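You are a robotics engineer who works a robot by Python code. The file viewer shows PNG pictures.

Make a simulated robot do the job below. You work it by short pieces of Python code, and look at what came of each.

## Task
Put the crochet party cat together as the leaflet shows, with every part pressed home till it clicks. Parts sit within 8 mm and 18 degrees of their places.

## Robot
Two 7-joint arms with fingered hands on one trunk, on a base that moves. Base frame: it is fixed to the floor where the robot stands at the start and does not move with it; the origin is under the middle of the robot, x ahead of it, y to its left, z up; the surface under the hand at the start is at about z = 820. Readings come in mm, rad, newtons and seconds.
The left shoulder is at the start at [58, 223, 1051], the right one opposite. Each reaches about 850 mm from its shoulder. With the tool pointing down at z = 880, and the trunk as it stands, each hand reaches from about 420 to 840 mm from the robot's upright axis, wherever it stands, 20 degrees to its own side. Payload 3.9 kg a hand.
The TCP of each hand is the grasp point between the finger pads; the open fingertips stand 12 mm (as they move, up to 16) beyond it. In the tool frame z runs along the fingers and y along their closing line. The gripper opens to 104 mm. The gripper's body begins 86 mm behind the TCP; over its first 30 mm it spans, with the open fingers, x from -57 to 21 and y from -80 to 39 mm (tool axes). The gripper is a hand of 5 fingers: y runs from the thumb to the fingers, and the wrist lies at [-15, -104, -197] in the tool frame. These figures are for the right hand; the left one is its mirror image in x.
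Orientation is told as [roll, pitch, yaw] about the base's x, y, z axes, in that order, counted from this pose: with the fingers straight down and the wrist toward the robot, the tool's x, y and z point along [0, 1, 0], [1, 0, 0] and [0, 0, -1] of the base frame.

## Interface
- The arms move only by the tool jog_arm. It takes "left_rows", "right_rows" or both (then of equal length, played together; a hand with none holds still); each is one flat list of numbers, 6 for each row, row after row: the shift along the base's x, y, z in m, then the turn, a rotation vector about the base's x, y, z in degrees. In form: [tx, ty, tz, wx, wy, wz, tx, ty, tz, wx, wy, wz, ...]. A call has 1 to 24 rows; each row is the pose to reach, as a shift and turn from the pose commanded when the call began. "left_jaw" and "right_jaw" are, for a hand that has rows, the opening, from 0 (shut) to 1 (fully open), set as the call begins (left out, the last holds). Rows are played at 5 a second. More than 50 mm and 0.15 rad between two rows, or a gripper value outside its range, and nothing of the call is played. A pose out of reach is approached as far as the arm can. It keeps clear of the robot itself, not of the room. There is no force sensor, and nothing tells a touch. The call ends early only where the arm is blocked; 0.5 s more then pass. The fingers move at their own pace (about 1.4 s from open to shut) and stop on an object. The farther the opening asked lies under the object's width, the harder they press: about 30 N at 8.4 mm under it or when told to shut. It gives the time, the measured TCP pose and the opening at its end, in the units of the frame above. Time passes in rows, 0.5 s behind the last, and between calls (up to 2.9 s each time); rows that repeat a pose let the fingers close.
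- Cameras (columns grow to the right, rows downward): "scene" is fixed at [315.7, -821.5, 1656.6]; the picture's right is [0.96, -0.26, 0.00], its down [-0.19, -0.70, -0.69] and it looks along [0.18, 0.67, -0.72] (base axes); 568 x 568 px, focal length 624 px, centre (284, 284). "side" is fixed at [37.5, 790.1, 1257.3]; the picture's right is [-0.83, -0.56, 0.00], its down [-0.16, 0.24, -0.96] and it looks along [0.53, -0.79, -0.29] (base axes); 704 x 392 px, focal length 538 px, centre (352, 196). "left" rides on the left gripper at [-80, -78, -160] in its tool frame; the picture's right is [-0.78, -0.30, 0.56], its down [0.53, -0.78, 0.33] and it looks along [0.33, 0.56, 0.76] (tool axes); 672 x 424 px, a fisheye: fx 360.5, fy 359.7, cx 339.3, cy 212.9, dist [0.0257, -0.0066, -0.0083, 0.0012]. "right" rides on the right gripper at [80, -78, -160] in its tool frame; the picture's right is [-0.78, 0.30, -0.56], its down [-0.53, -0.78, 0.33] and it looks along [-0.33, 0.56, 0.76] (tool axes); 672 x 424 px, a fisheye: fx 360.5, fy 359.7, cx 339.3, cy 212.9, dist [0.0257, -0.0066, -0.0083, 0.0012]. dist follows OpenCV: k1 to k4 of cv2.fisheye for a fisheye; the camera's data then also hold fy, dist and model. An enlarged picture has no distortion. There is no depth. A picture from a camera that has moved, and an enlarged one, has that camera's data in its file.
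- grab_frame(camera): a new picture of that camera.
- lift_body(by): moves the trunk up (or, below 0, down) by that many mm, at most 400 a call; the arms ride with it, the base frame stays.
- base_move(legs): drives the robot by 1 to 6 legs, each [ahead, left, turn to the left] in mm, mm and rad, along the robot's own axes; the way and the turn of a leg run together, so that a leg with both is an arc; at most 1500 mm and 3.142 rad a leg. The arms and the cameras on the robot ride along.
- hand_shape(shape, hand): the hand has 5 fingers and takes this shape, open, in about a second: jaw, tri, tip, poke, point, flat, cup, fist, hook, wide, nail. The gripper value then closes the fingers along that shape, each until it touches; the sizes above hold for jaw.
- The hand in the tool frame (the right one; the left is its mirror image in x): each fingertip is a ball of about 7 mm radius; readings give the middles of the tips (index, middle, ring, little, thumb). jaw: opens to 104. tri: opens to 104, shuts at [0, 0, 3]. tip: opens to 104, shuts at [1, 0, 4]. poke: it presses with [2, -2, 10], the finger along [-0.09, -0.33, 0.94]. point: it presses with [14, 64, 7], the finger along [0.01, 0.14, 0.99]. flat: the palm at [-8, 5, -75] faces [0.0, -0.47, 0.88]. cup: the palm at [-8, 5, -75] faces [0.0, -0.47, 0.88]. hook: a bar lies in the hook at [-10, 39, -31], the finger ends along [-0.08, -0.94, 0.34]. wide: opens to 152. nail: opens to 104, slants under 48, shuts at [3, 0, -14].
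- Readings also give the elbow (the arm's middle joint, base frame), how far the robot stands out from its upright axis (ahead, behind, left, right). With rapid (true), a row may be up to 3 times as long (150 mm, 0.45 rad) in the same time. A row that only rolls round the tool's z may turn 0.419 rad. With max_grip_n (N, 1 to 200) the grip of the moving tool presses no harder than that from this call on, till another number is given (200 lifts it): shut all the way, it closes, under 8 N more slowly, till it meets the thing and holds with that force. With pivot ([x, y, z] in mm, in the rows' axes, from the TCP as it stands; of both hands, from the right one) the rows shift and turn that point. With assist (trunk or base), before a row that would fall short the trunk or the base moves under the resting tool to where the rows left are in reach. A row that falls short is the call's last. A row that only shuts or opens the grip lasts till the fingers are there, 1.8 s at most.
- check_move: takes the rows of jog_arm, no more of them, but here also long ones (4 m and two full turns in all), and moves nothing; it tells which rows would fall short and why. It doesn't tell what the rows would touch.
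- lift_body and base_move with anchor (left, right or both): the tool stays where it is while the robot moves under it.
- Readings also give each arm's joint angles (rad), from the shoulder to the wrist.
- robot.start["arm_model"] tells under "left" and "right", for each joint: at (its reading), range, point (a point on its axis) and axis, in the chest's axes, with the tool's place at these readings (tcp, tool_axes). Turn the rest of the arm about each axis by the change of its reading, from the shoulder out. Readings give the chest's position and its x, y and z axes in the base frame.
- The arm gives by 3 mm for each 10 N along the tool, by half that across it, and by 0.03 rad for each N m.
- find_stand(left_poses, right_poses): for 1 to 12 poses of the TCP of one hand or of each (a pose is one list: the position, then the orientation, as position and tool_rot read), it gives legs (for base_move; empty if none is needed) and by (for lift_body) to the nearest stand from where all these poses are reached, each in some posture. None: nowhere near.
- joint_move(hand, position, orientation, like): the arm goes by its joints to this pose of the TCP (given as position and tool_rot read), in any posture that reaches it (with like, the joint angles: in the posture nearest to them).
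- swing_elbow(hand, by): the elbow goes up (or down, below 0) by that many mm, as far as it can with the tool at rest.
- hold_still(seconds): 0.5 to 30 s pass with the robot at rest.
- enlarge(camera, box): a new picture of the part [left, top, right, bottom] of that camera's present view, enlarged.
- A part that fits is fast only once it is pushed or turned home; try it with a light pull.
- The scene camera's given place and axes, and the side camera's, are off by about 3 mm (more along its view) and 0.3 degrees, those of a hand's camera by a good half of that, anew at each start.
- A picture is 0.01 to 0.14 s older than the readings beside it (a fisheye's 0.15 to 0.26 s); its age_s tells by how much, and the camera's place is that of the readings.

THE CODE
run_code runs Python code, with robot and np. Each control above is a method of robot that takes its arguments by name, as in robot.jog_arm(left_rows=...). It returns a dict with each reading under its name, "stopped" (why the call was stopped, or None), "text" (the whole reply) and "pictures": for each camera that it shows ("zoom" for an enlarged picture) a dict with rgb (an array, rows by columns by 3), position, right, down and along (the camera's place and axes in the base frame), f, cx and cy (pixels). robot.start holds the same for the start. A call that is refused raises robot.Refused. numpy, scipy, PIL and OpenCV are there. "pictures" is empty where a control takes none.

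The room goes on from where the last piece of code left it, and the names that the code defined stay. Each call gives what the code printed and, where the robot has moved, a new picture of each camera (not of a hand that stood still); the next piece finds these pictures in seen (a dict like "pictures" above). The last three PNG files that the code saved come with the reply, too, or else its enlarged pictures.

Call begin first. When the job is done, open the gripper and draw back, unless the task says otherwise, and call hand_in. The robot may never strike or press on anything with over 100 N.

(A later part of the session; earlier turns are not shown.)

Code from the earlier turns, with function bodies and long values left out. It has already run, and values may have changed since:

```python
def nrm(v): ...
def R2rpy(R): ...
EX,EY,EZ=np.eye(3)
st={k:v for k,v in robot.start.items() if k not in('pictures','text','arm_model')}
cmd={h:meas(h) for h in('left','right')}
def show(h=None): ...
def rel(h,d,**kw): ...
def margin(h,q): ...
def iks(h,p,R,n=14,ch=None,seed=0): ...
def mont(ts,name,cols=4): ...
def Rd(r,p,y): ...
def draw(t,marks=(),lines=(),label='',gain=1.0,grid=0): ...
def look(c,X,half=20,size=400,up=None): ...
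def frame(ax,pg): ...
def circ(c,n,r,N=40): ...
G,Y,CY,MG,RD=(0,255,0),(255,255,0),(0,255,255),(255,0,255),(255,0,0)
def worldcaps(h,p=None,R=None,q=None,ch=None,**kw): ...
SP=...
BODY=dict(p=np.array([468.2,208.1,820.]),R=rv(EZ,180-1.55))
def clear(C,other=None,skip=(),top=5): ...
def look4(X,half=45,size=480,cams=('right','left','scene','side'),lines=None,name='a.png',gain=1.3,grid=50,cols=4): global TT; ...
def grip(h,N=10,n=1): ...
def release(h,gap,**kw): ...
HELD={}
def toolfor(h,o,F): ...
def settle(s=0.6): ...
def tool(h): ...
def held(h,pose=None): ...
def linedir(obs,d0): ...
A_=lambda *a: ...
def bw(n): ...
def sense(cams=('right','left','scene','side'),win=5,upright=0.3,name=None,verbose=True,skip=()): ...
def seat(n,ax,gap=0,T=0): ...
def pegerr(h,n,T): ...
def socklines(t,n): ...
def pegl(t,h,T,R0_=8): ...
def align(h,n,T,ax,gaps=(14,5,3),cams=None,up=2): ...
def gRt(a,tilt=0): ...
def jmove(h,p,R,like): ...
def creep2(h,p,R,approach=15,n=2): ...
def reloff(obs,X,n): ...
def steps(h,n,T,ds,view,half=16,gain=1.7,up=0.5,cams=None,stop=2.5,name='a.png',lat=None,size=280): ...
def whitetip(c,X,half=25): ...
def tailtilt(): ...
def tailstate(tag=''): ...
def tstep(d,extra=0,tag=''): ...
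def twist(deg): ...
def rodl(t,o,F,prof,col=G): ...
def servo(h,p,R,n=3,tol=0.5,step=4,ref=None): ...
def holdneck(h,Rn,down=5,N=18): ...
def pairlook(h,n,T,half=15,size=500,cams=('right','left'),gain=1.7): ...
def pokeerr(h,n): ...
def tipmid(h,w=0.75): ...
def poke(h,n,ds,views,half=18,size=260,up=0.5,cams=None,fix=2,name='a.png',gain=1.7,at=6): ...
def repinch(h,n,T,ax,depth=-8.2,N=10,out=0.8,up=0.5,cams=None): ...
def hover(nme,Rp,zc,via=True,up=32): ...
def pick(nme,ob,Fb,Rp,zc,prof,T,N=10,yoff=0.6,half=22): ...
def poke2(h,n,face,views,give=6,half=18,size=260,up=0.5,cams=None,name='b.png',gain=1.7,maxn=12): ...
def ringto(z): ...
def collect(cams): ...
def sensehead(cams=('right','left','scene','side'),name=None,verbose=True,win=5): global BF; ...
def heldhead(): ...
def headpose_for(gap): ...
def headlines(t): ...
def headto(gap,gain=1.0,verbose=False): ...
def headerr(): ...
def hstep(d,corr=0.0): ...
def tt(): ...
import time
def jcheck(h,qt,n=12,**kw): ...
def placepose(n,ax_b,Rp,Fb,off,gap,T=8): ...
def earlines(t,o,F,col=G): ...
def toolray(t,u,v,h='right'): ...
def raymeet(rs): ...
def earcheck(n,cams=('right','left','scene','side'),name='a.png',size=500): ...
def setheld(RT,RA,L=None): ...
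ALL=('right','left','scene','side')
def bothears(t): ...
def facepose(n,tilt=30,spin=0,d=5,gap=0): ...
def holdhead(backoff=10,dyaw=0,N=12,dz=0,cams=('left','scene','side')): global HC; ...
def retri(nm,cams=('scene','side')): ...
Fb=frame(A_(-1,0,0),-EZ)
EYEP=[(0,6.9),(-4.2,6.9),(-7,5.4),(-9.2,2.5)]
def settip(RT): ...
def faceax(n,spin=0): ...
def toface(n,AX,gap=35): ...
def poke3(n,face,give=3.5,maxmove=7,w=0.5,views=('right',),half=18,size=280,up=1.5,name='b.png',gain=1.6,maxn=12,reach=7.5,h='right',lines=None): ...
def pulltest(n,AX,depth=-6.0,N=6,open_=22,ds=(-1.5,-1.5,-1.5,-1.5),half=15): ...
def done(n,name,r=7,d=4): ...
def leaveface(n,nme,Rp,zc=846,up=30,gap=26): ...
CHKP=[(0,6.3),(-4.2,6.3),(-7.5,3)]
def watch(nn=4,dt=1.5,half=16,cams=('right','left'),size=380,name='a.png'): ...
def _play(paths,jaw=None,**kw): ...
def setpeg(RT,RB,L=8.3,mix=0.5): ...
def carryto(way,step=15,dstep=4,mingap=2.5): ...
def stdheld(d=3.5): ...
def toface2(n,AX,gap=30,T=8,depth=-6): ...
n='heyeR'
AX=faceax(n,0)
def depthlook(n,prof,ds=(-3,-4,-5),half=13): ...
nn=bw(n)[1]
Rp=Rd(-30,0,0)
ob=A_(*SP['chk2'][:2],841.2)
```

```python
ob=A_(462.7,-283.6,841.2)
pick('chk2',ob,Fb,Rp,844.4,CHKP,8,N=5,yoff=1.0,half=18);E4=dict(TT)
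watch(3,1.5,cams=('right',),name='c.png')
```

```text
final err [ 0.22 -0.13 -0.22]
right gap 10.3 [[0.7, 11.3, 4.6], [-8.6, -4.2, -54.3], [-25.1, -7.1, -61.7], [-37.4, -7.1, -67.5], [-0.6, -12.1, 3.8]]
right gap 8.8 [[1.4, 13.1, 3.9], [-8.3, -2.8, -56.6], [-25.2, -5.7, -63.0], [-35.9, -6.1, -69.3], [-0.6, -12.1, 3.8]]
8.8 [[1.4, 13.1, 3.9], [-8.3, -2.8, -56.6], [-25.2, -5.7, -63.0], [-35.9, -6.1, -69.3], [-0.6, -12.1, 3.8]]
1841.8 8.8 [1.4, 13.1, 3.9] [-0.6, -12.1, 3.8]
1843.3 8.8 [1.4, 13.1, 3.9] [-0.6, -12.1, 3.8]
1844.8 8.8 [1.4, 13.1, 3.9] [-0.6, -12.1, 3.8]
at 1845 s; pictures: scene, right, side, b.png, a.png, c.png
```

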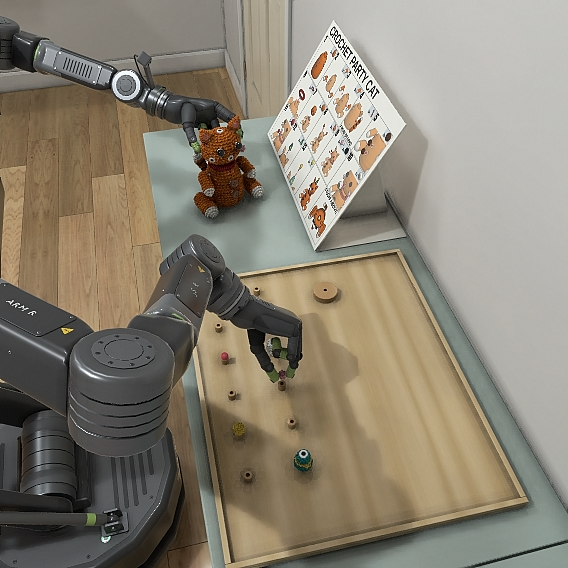

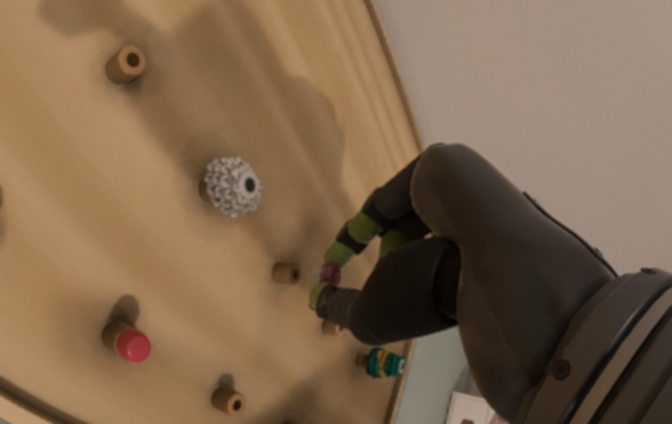

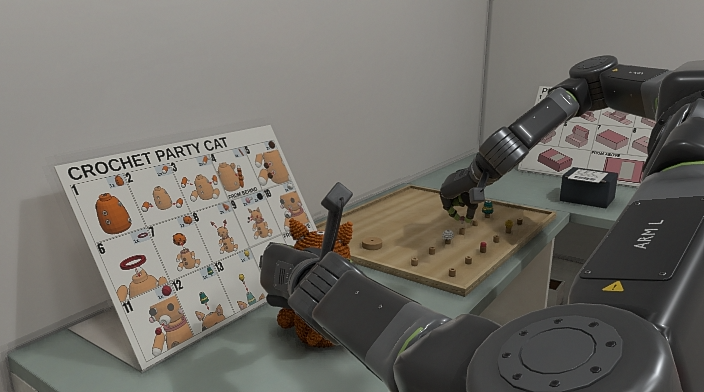

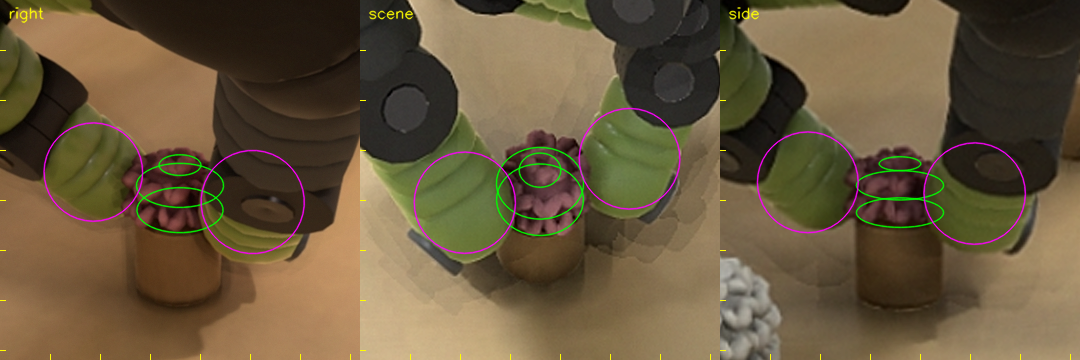

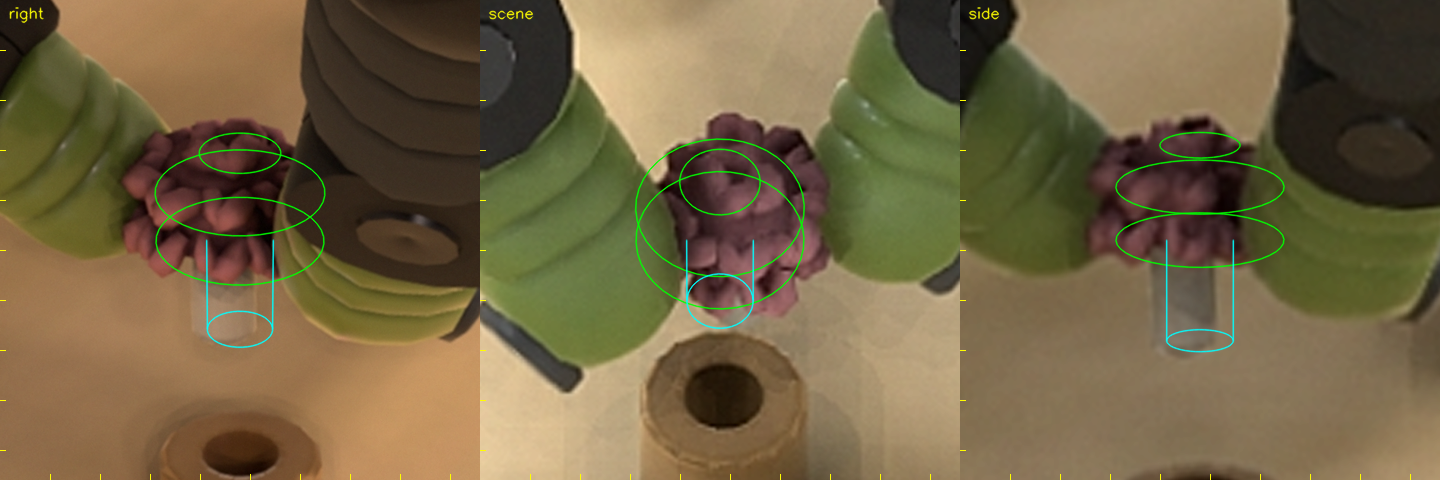

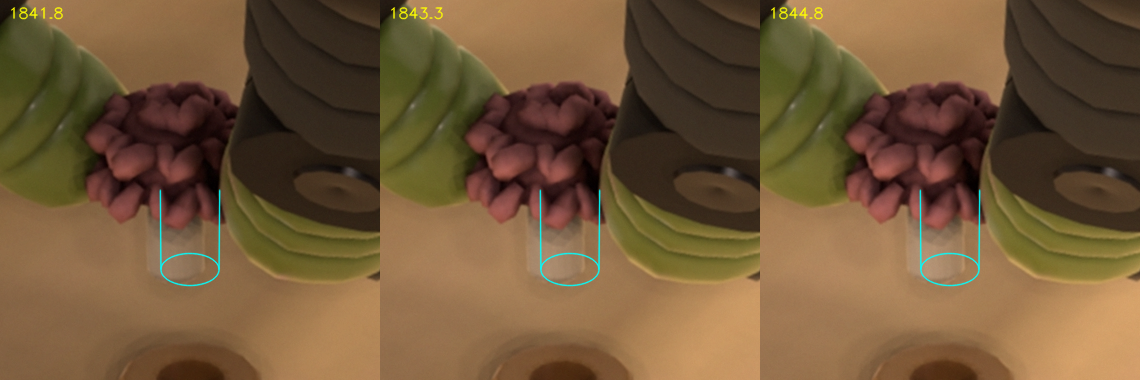

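```python
settip([toolray(E4['right'],223,327),toolray(E4['scene'],255,303),toolray(E4['side'],221,344)])
sense(cams=('left','scene','side'),upright=1.0)
n='hchkR'
for sp in (-30,-15,0,15,30):
    p,R=toolfor('right',*seat(n,BODY['R']@faceax(n,sp),-6,8));qs=[q for q in iks('right',p,R,n=6) if q[5]<0]
    print(sp,np.degrees(R2rpy(R)).round(),(np.round(qs[0],1),round(margin('right',qs[0]),2)) if qs else None,clear(worldcaps('right',p,R,qs[0] if qs else None,gap=18,shape='tip'),worldcaps('left'),(),4))
AX=faceax(n,0);way=toface2(n,AX)
```

```text
tip [ 5.47  1.92 12.91] was [ 5.57 -1.05 13.22] [0.17 0.28 0.15]
seen left:headtop scene:headtop scene:hchkR scene:hmuz side:headtop +1 static
body [474.07 220.54 820.28] rpy [ -0.05  -0.05 -68.42] moved [ 0.99  0.05  0.07 -0.07  0.03 -0.54] {'left': [-0.56, 1.23, -1.85]}
-30 [ 69. -30. -33.] (array([ 0.4, -0.1, -1.1,  1.8, -1.1, -1. ,  2.1]), 0.32) [(-1.9, 'cat_head', 't0'), (-0.9, 'cat_eyeR', 't0'), (17.3, 'cat_armR', 't4'), (18.7, 'OTHER', 't4')]
-15 [ 68. -15. -30.] (array([ 0.4, -0.1, -1.1,  1.9, -0.8, -1.1,  2. ]), 0.3) [(-1.6, 'cat_head', 't0'), (1.2, 'cat_eyeR', 't0'), (16.3, 'OTHER', 't4'), (21.4, 'cat_armR', 't4')]
0 [ 68.  -0. -28.] (array([ 0.4, -0.1, -1. ,  1.9, -0.5, -1.2,  2. ]), 0.29) [(-1.1, 'cat_head', 't0'), (4.8, 'cat_eyeR', 't0'), (14.9, 'OTHER', 't4'), (24.4, 'cat_ring', 't0')]
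15 [ 68.  14. -26.] (array([ 1.9, -0.1, -2.2,  1.9,  0.3, -1.2, -2.6]), 0.31) [(-0.7, 'cat_head', 't0'), (9.2, 'cat_eyeR', 't0'), (14.9, 'OTHER', 't4'), (21.1, 'cat_ring', 't0')]
30 [ 69.  29. -24.] (array([ 1.9, -0. , -2.2,  1.9,  0.4, -0.9, -2.5]), 0.39) [(-0.1, 'cat_head', 't0'), (13.2, 'cat_eyeR', 't0'), (16.3, 'OTHER', 't4'), (18.1, 'cat_ring', 't0')]
[427.05 152.7  938.68] [ 67.98  -0.36 -28.22]
right [ 474.79 -281.36  903.4 ] ik True mg 0.40 [(47.9, 'tray', 't0'), (53.9, 'table', 't0'), (58.3, 'muz', 't0'), (83.5, 'nose', 'th')]
right [ 450. -230.  925.] ik True mg 0.31 [(56.7, 'muz', 't0'), (73.1, 'tray', 't0'), (78.3, 'nose', 't4'), (79.1, 'table', 't0')]
right [465. -40. 940.] ik True mg 0.31 [(58.1, 'muz', 't0'), (78.4, 'nose', 't4'), (87.5, 'rim', 't4'), (89.1, 'tray', 't4')]
right [406.18 113.32 932.47] ik True mg 0.17 [(62.1, 'cat_armR', 't4'), (75.3, 'cat_eyeR', 't0'), (77.1, 'cat_head', 't0'), (78.8, 'rim', 'palm')]
right [427.05 152.7  938.68] ik True mg 0.17 [(32.3, 'cat_head', 't0'), (32.4, 'cat_eyeR', 't0'), (36.9, 'cat_armR', 't4'), (48.8, 'cat_ring', 't0')]
right [443.74 184.21 943.64] ik True mg 0.19 [(-3.1, 'cat_head', 't0'), (3.5, 'cat_eyeR', 't0'), (17.0, 'OTHER', 't4'), (24.7, 'cat_ring', 't0')]
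every row is in reach
at 1845 s; pictures: scene, side, z.png
```

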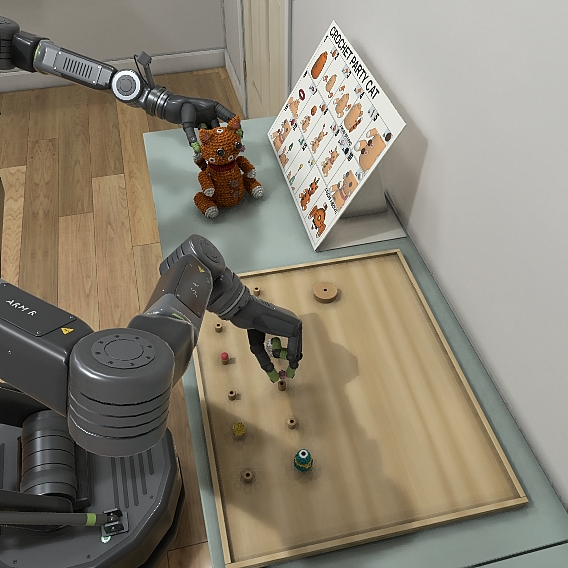

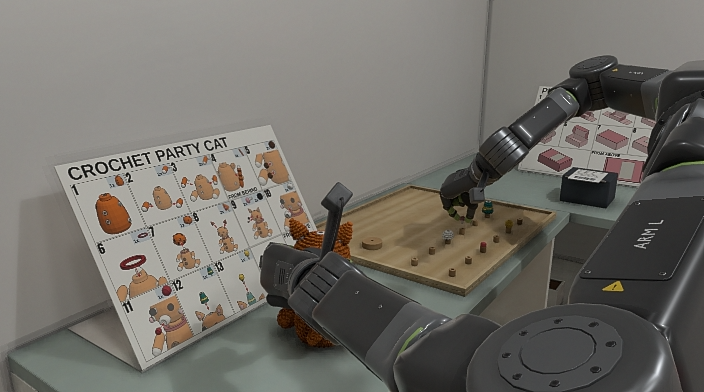

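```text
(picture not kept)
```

```python
carryto(way);settle();sense(upright=1.0);show('right')
o2,F2=held('right');look4(o2,half=16,size=500,gain=1.6,cams=ALL,lines=lambda t:pegl(t,'right',8,8))
```

```text
8.8 [1.4, 13.1, 3.9] [-0.6, -12.1, 3.8]
8.8 [1.4, 13.1, 3.9] [-0.6, -12.1, 3.8]
8.8 [1.4, 13.1, 3.9] [-0.6, -12.1, 3.8]
8.8 [1.4, 13.1, 3.9] [-0.6, -12.1, 3.8]
8.8 [1.4, 13.1, 3.9] [-0.6, -12.1, 3.8]
seen right:hchkR left:headtop scene:headtop scene:hchkR scene:hmuz side:headtop +1 static
body [474.79 222.53 820.2 ] rpy [  0.55   0.18 -68.72] moved [ 0.73  1.99 -0.08  0.43 -0.47 -0.3 ] {'right': [0.98, -0.37, -0.36], 'left': [-1.05, 2.15, -1.81]}
right p [427.3 152.6 939.2] err [ 0.25 -0.1   0.52] rerr [ 0.31 -0.21  0.2 ] gap 8.8 q [ 0.95  0.18 -1.48  2.04 -0.29 -1.44  2.6 ]
at 1856 s; pictures: scene, right, side, z.png, a.png
```

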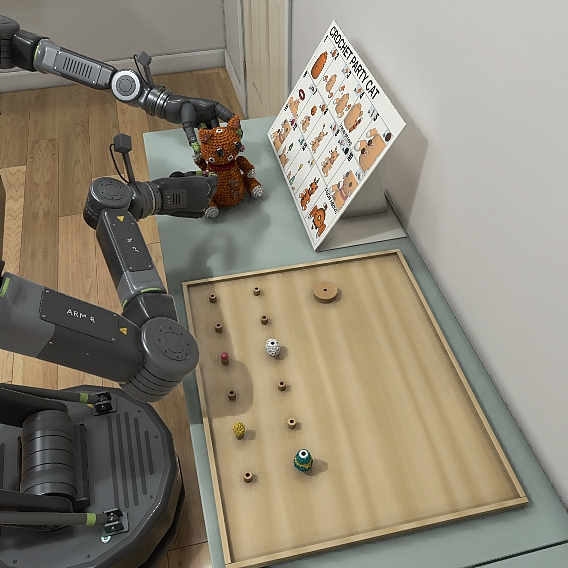

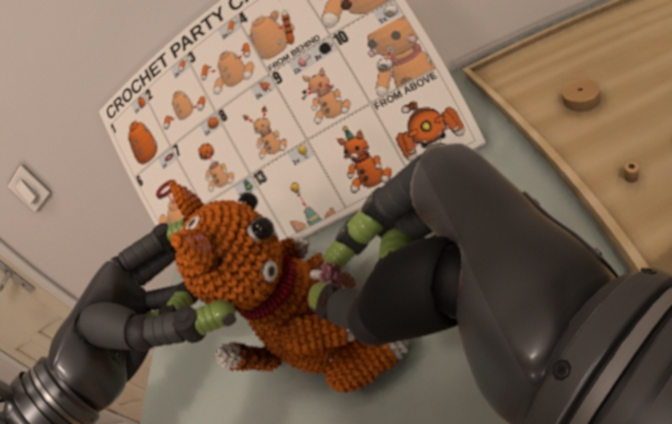

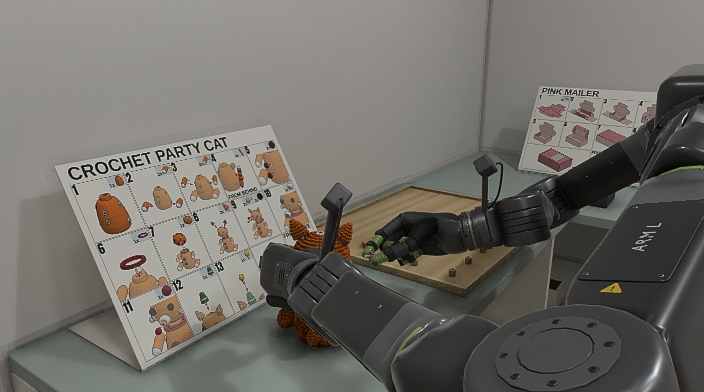

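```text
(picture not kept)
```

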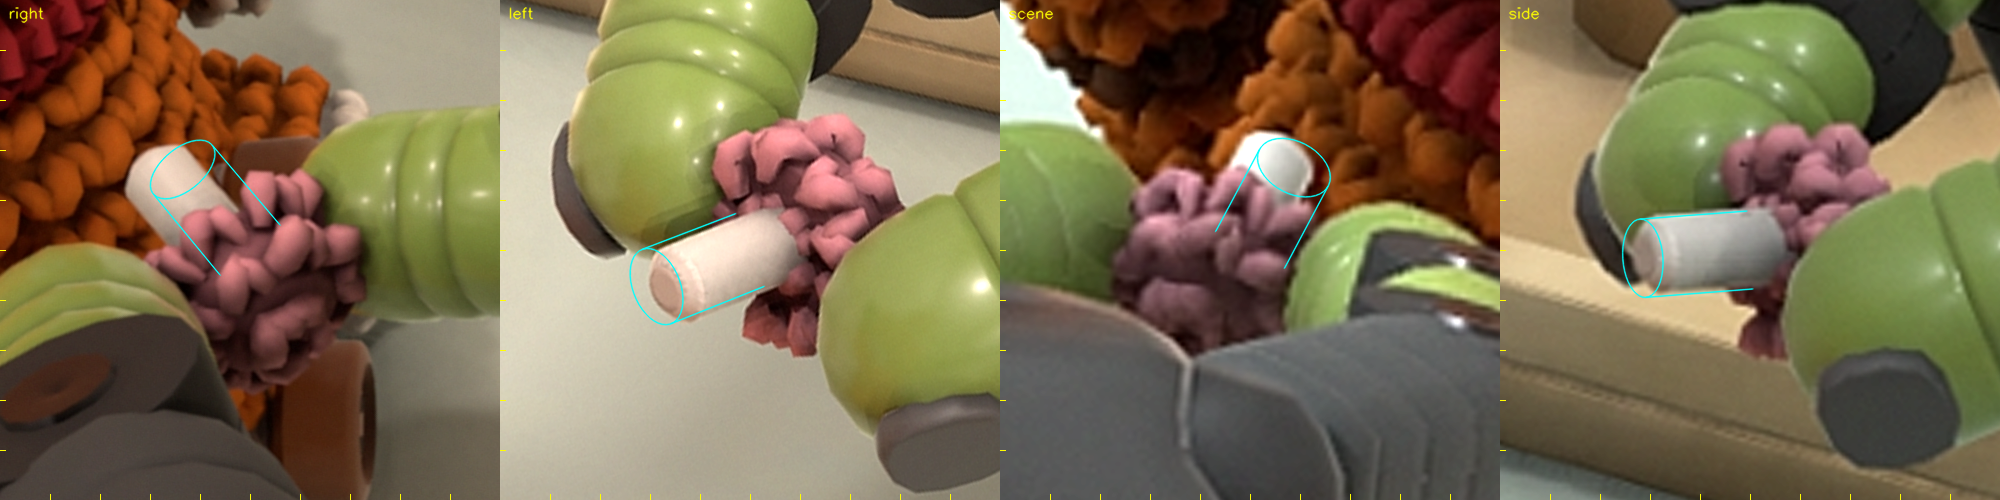

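```python
RT=[toolray(TT['right'],153,169),toolray(TT['left'],167,287),toolray(TT['scene'],279,155),toolray(TT['side'],147,256)]
tipT,e=raymeet(RT);ho,hF=HELD['right'];print(tipT,ho+8*hF[:,1],e)
pgw=linedir([(TT['left'],(180,285),(270,250)),(TT['side'],(160,255),(265,248)),(TT['right'],(155,172),(205,232))],held('right')[1][:,1]);pg=tool('right')[1].T@pgw;print(pg,hF[:,1])
pg=nrm(pg+hF[:,1]);HELD['right']=(tipT-8.3*pg,frame(hF[:,0]-(hF[:,0]@pg)*pg,pg))
align('right',n,8.3,AX,gaps=(15,6,2.5),cams=ALL,up=1.5)
pairlook('right',n,8.3,half=13,size=500,cams=ALL,gain=1.5);print(st['right_fingertips'])
```

```text
[ 6.25  0.47 13.05] [ 5.47  1.92 12.91] [0.51 0.29 0.36 0.14]
dir [0.45 0.88 0.16] res deg [-0.02  0.01  0.01]
[ 0.51 -0.01  0.86] [ 0.5  -0.    0.87]
gap 15.65 lateral [-1.    0.48  0.33] angle 0.4 ax in body [-0.76 -0.65  0.  ]
gap 5.91 lateral [-0.09 -0.05  0.58] angle 0.4 ax in body [-0.76 -0.65 -0.01]
gap 1.73 lateral [ 0.75 -0.36 -0.22] angle 0.9 ax in body [-0.77 -0.64  0.  ]
[[1.4, 13.1, 3.9], [-8.3, -2.8, -56.6], [-25.2, -5.7, -63.0], [-35.9, -6.1, -69.3], [-0.6, -12.1, 3.8]]
at 1860 s; pictures: scene, right, side, z.png, a.png
```

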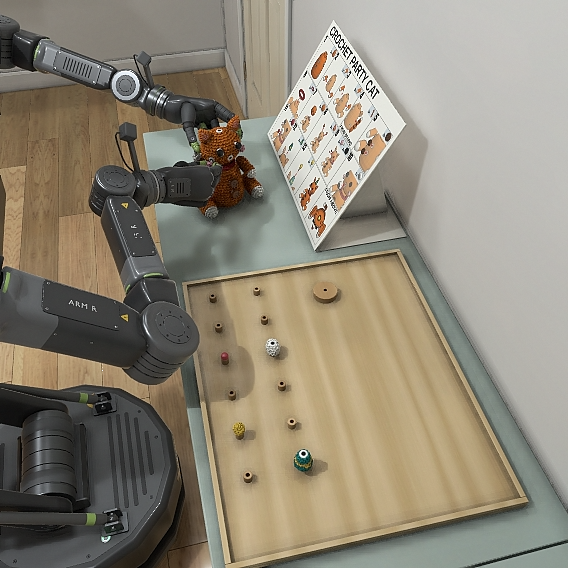

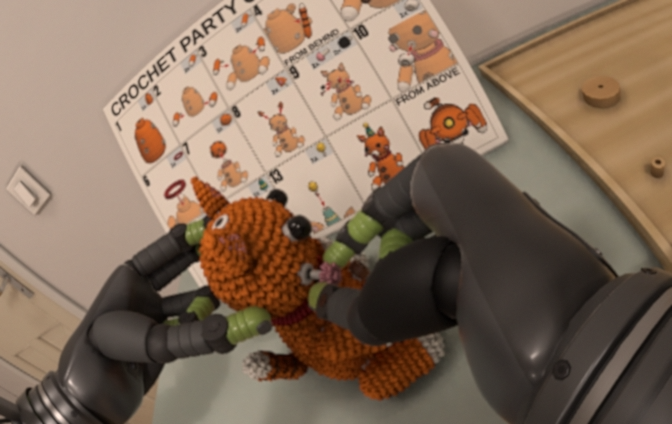

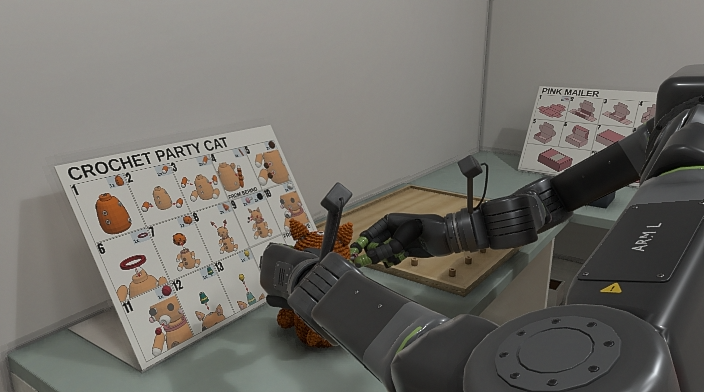

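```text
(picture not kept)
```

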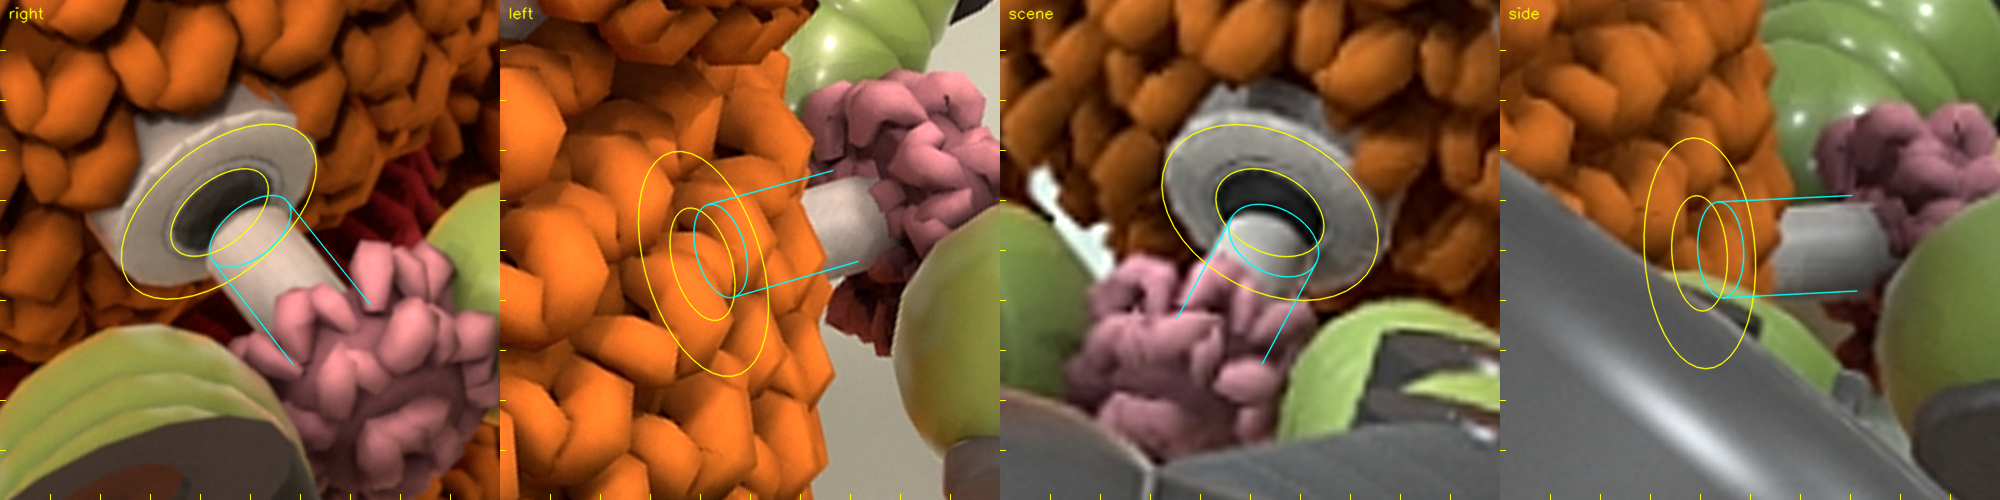

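```python
steps('right',n,8.3,[1.5,1.5,1.5,1.5,1.5,1.5,1.3],('right','scene'),half=15,cams=ALL,up=1.5,lat=A_(-0.35,0.15,0.3),gain=1.6,size=280,stop=2.2);print(st['right_fingertips'],st['left_fingertips'])
```

```text
cmd 0.2 gap 1.19 socket moved 0.61 hand lag 0.37 grip 8.8
cmd -1.3 gap 0.16 socket moved 0.70 hand lag 0.74 grip 8.8
cmd -2.8 gap -0.61 socket moved 1.19 hand lag 0.99 grip 8.8
cmd -4.3 gap -0.51 socket moved 1.74 hand lag 2.04 grip 8.8
BLOCKED early
[[1.4, 13.1, 3.9], [-8.3, -2.8, -56.6], [-25.2, -5.7, -63.0], [-35.9, -6.1, -69.3], [-0.6, -12.1, 3.8]] [[-9.0, 41.7, 3.5], [8.8, 38.9, 4.5], [25.3, -4.0, -64.7], [37.4, -5.9, -70.3], [0.9, -47.9, 2.8]]
at 1864 s; pictures: scene, right, side, z.png, a.png
```

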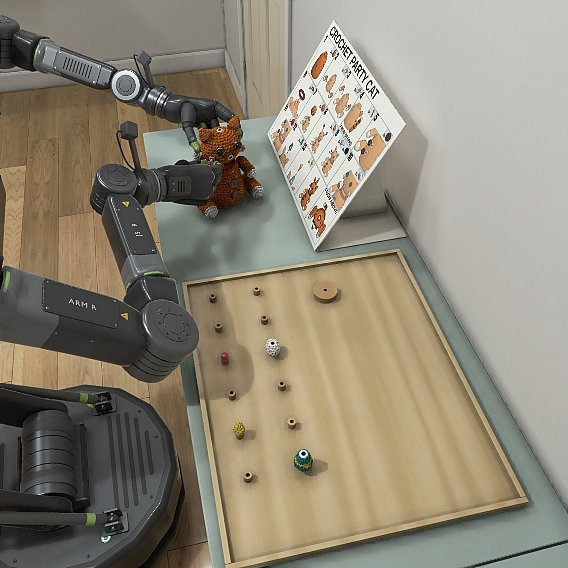

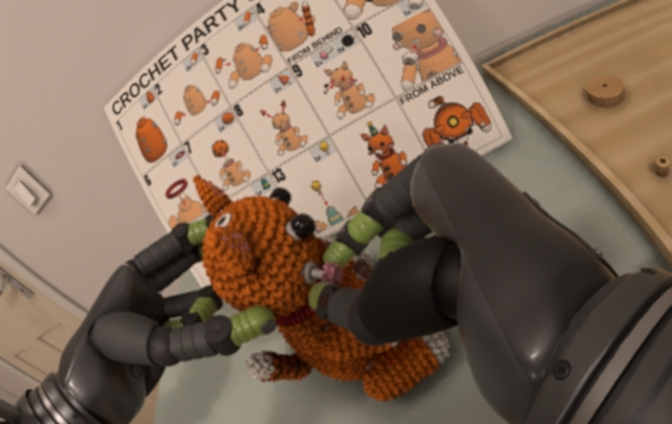

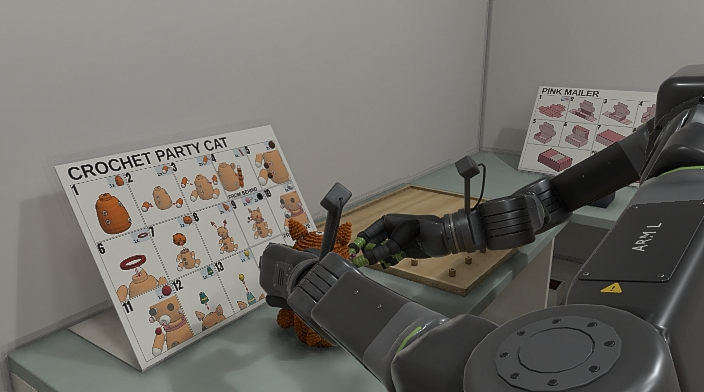

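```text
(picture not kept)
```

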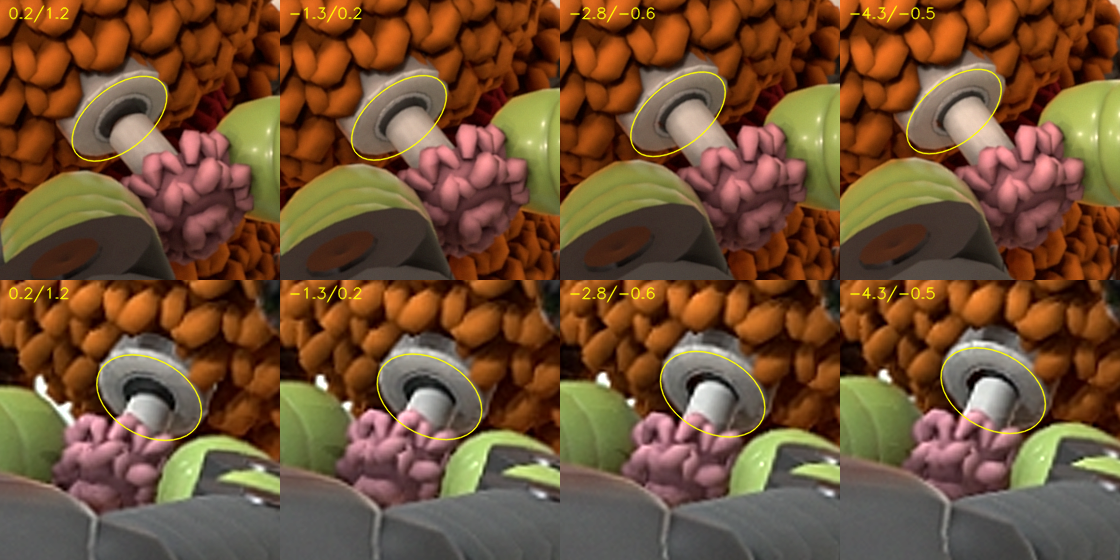

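```python
rel('right',bw(n)[1]*3.6,step=2);settle();sense(upright=1.5,skip=(n,));pegerr('right',n,8.3)
look4(bw(n)[0]+bw(n)[1]*2,half=9,size=640,cams=('right','scene','side'),gain=1.5,lines=lambda t:socklines(t,n)[1:])
```

```text
seen right:headtop left:headtop scene:headtop scene:hmuz side:headtop +1 static
body [473.38 221.12 820.08] rpy [  0.02  -0.13 -68.71] moved [-0.97 -1.24 -0.3   0.02 -0.03  0.39] {'right': [1.04, -1.15, -0.83], 'left': [-0.81, 2.06, -2.16]}
gap -0.35 lateral [ 1.07 -0.41 -1.04] angle 0.8 ax in body [-0.76 -0.65  0.  ]
at 1866 s; pictures: scene, side, z.png, a.png
```

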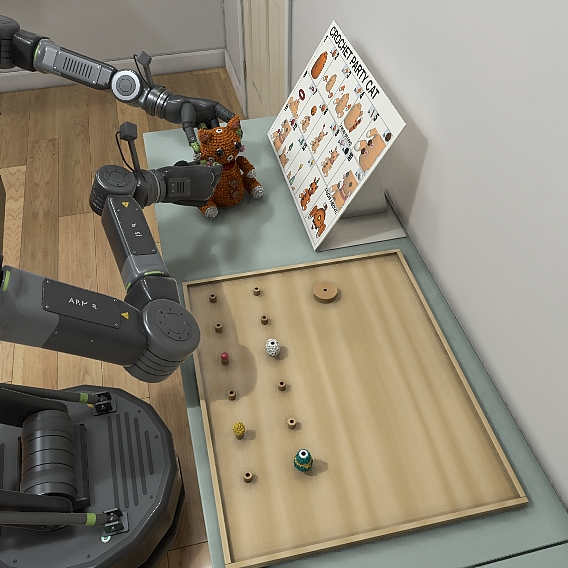

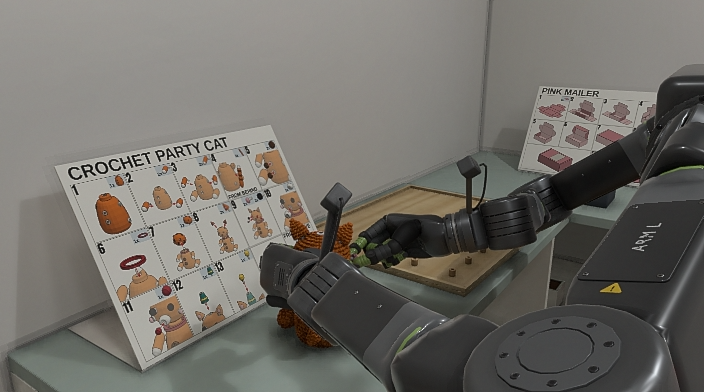

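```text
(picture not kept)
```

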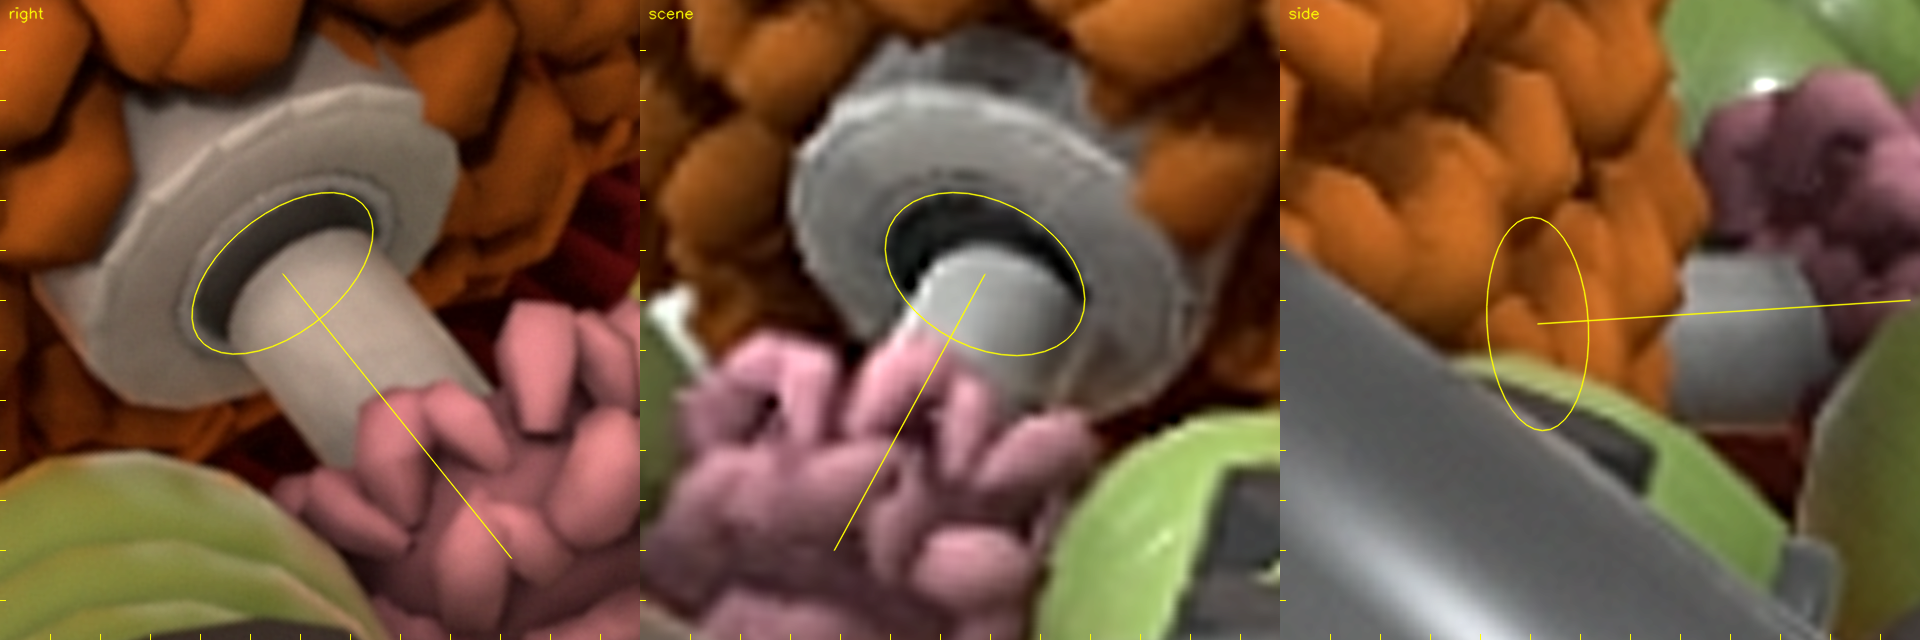

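```python
rel('right',bw(n)[1]*1.8+A_(-0.8,0.3,0.9),step=2);settle();sense(upright=1.5,skip=(n,),verbose=False);g_,lat=pegerr('right',n,8.3)
look4(bw(n)[0]+bw(n)[1]*2,half=9,size=500,cams=('right','scene','side'),gain=1.5,lines=lambda t:socklines(t,n)[1:])
```

```text
gap 2.13 lateral [ 0.17 -0.08 -0.04] angle 0.7 ax in body [-0.76 -0.65  0.  ]
at 1867 s; pictures: scene, side, z.png, a.png
```

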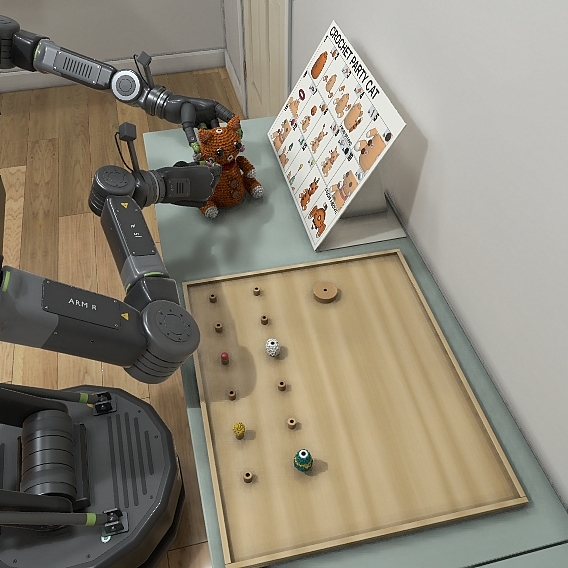

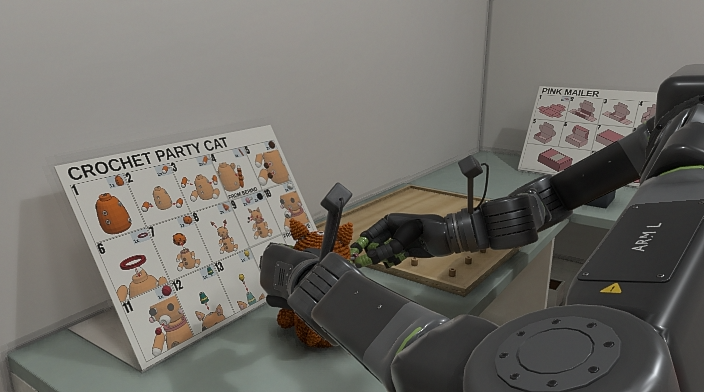

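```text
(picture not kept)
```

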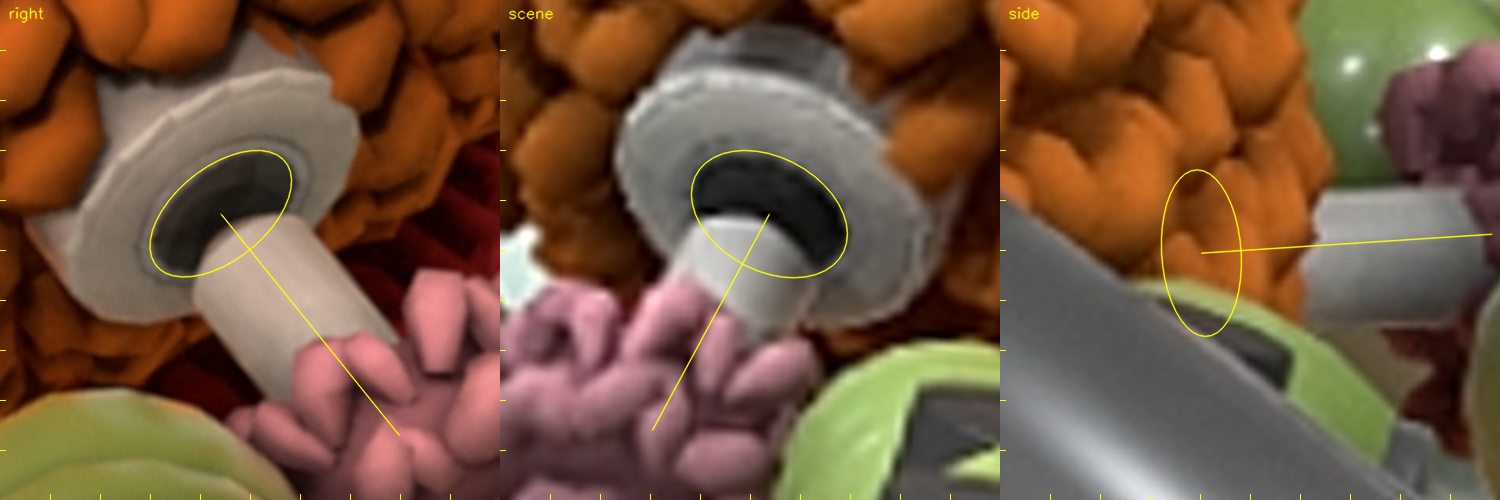

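```python
def stepsc(n,T,ds,view,bias=np.zeros(3),half=15,size=280,up=1.5,stop=2.2,gain=1.6,name='a.png',k=0.6,extra=None):
    h='right';ts=[];s0,nn=bw(n);c0_=cmd[h][0].copy();t0_=tool(h)[0].copy()
    def err():
        o_,F_=held(h);s_,n2=bw(n);d=o_+T*F_[:,1]+bias-s_;return d@n2,d-(d@n2)*n2
    g0,lat=err();g=g0
    for i,d in enumerate(ds):
        rel(h,-nn*d-(k*lat if g>-1.3 else 0),step=2);settle(0.5);sense(cams=ALL,upright=up,verbose=False,skip=(n,),win=4)
        g,lat=err();gc=g0-(c0_-cmd[h][0])@nn;s_=bw(n)[0]
        print('cmd %.1f gap %.2f socket moved %.2f hand lag %.2f'%(gc,g,-(s_-s0)@nn,(tool(h)[0]-t0_-(cmd[h][0]-c0_))@nn),'lat',lat,'grip',st[h+'_finger_gap'])
        ts.append([draw(t,gain=gain,label='%.1f/%.1f'%(gc,g),lines=socklines(t,n)[:1]) for t in [look(v,s_+nn*3,half,size,EZ) for v in view] if t is not None])
        if d>0 and g>-5 and g-gc>stop: print('BLOCKED early');break
    mont([r[j] for j in range(len(ts[0])) for r in ts],name,len(ts))
stepsc(n,8.3,[1.5,1.3,1.3,1.5,1.5,1.5,1.3],('right','scene','side'),bias=A_(-0.15,0.05,-0.45));print(st['right_fingertips'])
```

```text
cmd 0.7 gap 0.60 socket moved 0.24 hand lag -0.36 lat [-0.08  0.03  0.08] grip 8.8
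cmd -0.6 gap -0.90 socket moved 0.34 hand lag -0.67 lat [-0.33  0.17  0.06] grip 9.2
cmd -1.9 gap -2.02 socket moved 0.19 hand lag -0.33 lat [-0.07  0.02  0.09] grip 9.3
cmd -3.4 gap -2.76 socket moved 0.19 hand lag 0.43 lat [-0.45  0.18  0.42] grip 9.3
cmd -4.9 gap -4.34 socket moved 0.28 hand lag 0.25 lat [-0.13  0.07 -0.01] grip 9.3
cmd -6.4 gap -4.36 socket moved 0.80 hand lag 1.21 lat [ 0.02 -0.03  0.09] grip 9.3
cmd -7.7 gap -4.41 socket moved 1.63 hand lag 1.64 lat [ 0.04 -0.02 -0.04] grip 9.0
BLOCKED early
[[2.1, 13.3, 3.7], [-8.3, -2.8, -56.6], [-25.2, -5.7, -63.0], [-35.9, -6.1, -69.3], [0.6, -12.2, 2.7]]
at 1875 s; pictures: scene, right, side, z.png, a.png
```

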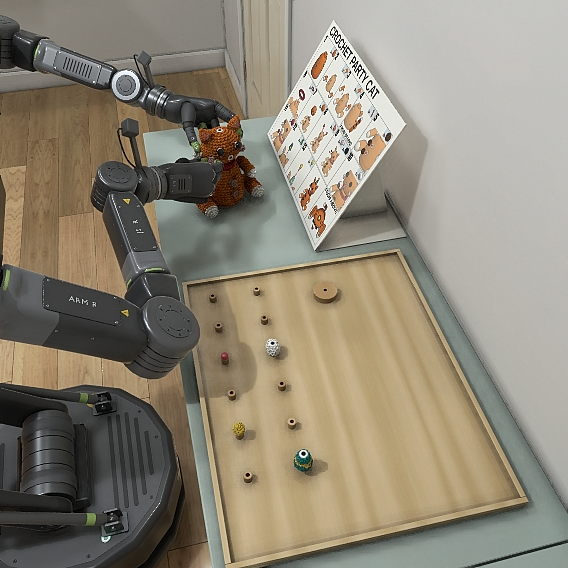

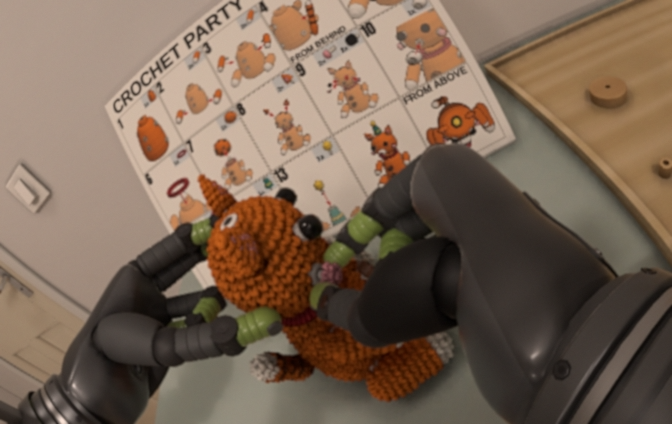

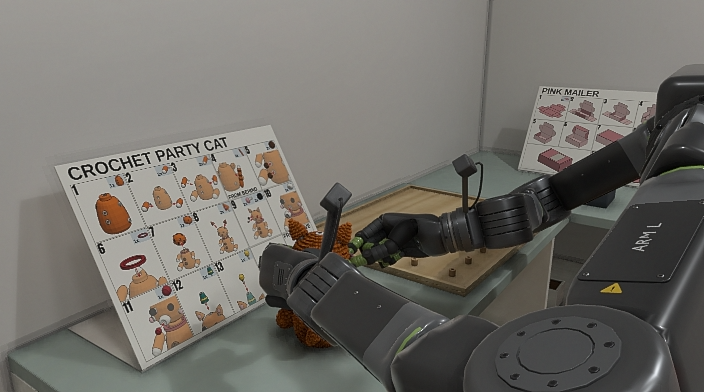

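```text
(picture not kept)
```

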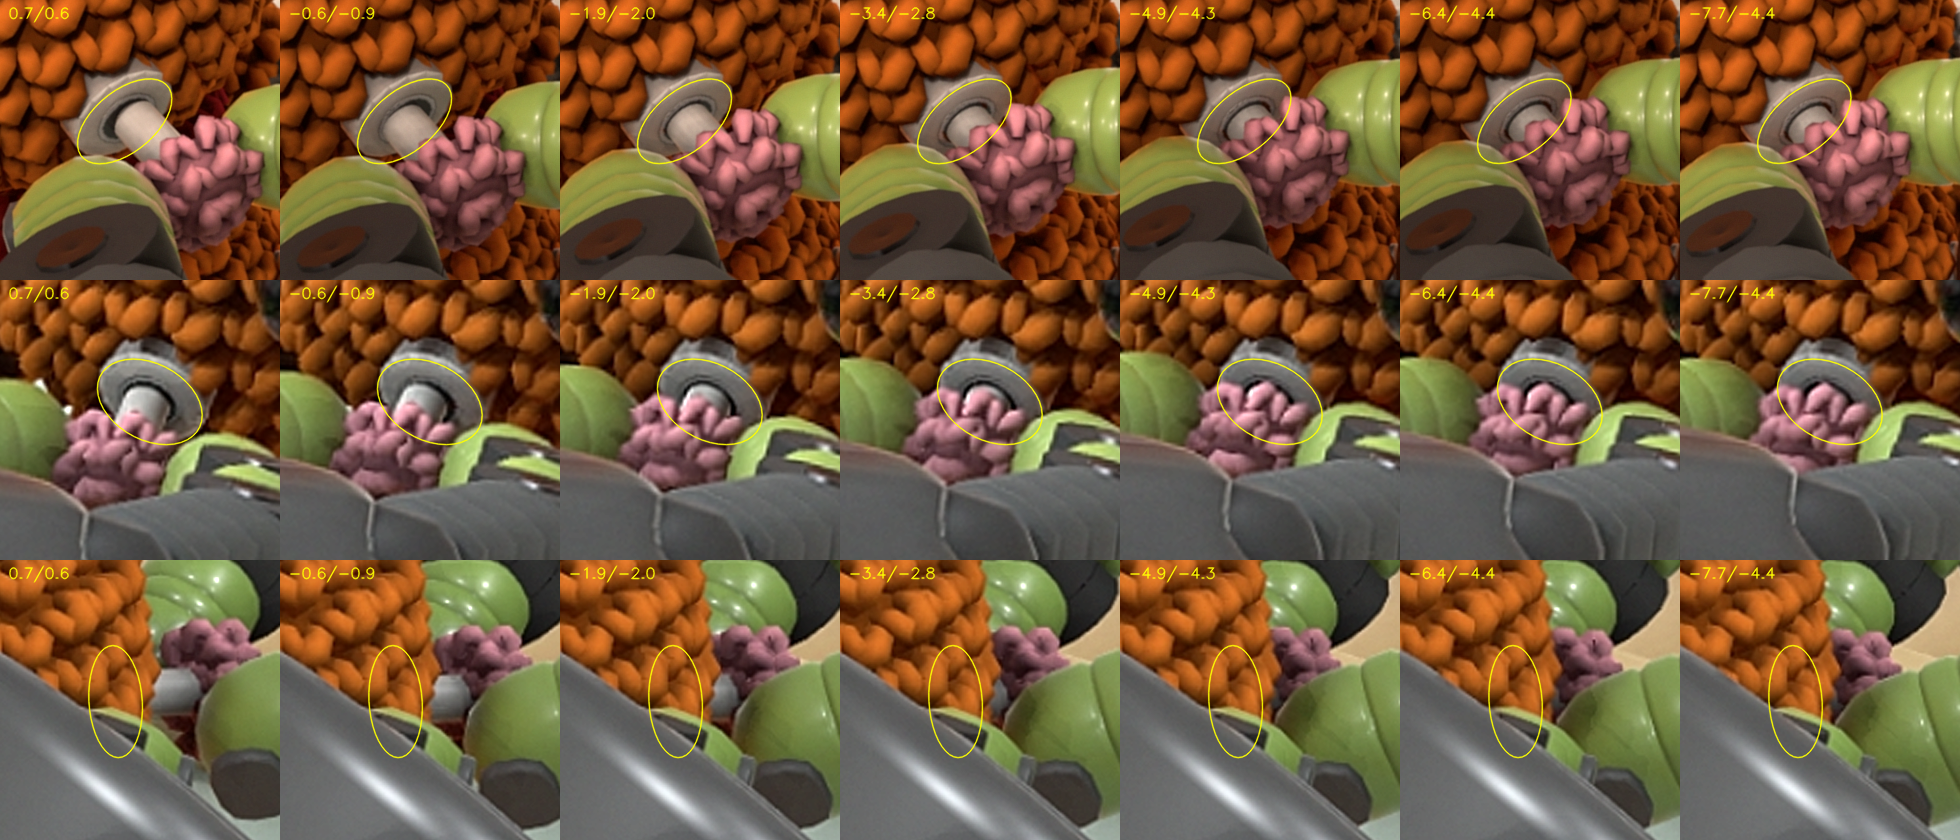

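```python
nn=bw(n)[1];rel('right',nn*2.4,step=1);settle();release('right',17);settle();sense(upright=1.5,skip=(n,),verbose=False)
look4(bw(n)[0]+bw(n)[1]*4,half=13,size=500,cams=('right','scene','side'),gain=1.5,lines=lambda t:socklines(t,n)[:1])
```

```text
at 1879 s; pictures: scene, right, side, z.png, a.png
```

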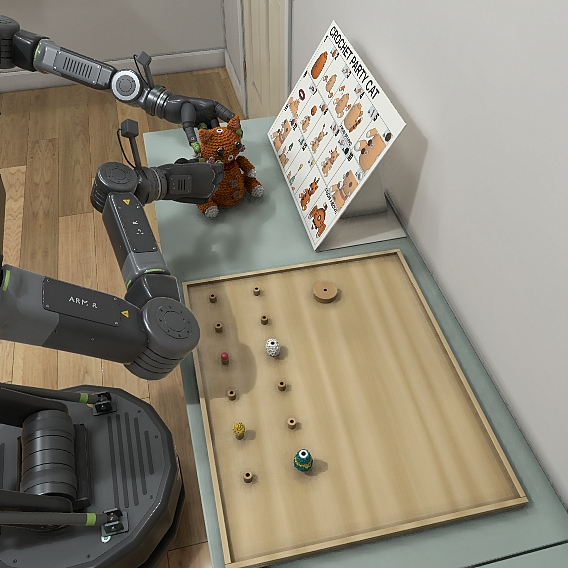

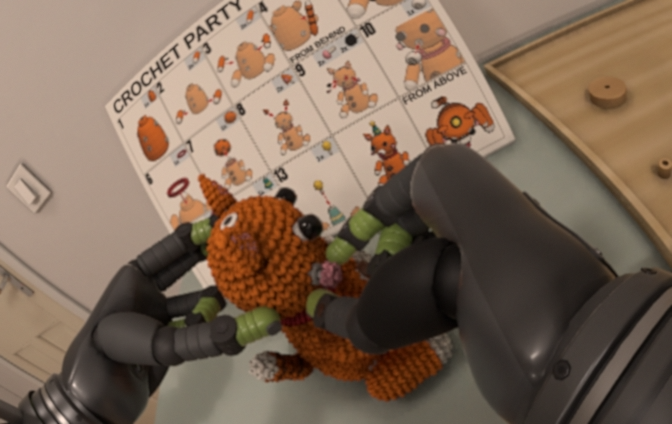

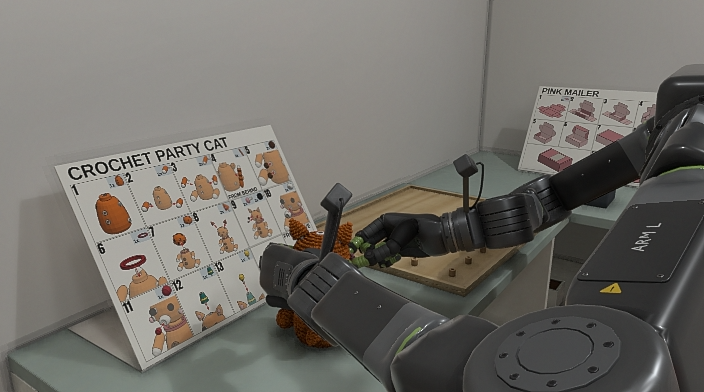

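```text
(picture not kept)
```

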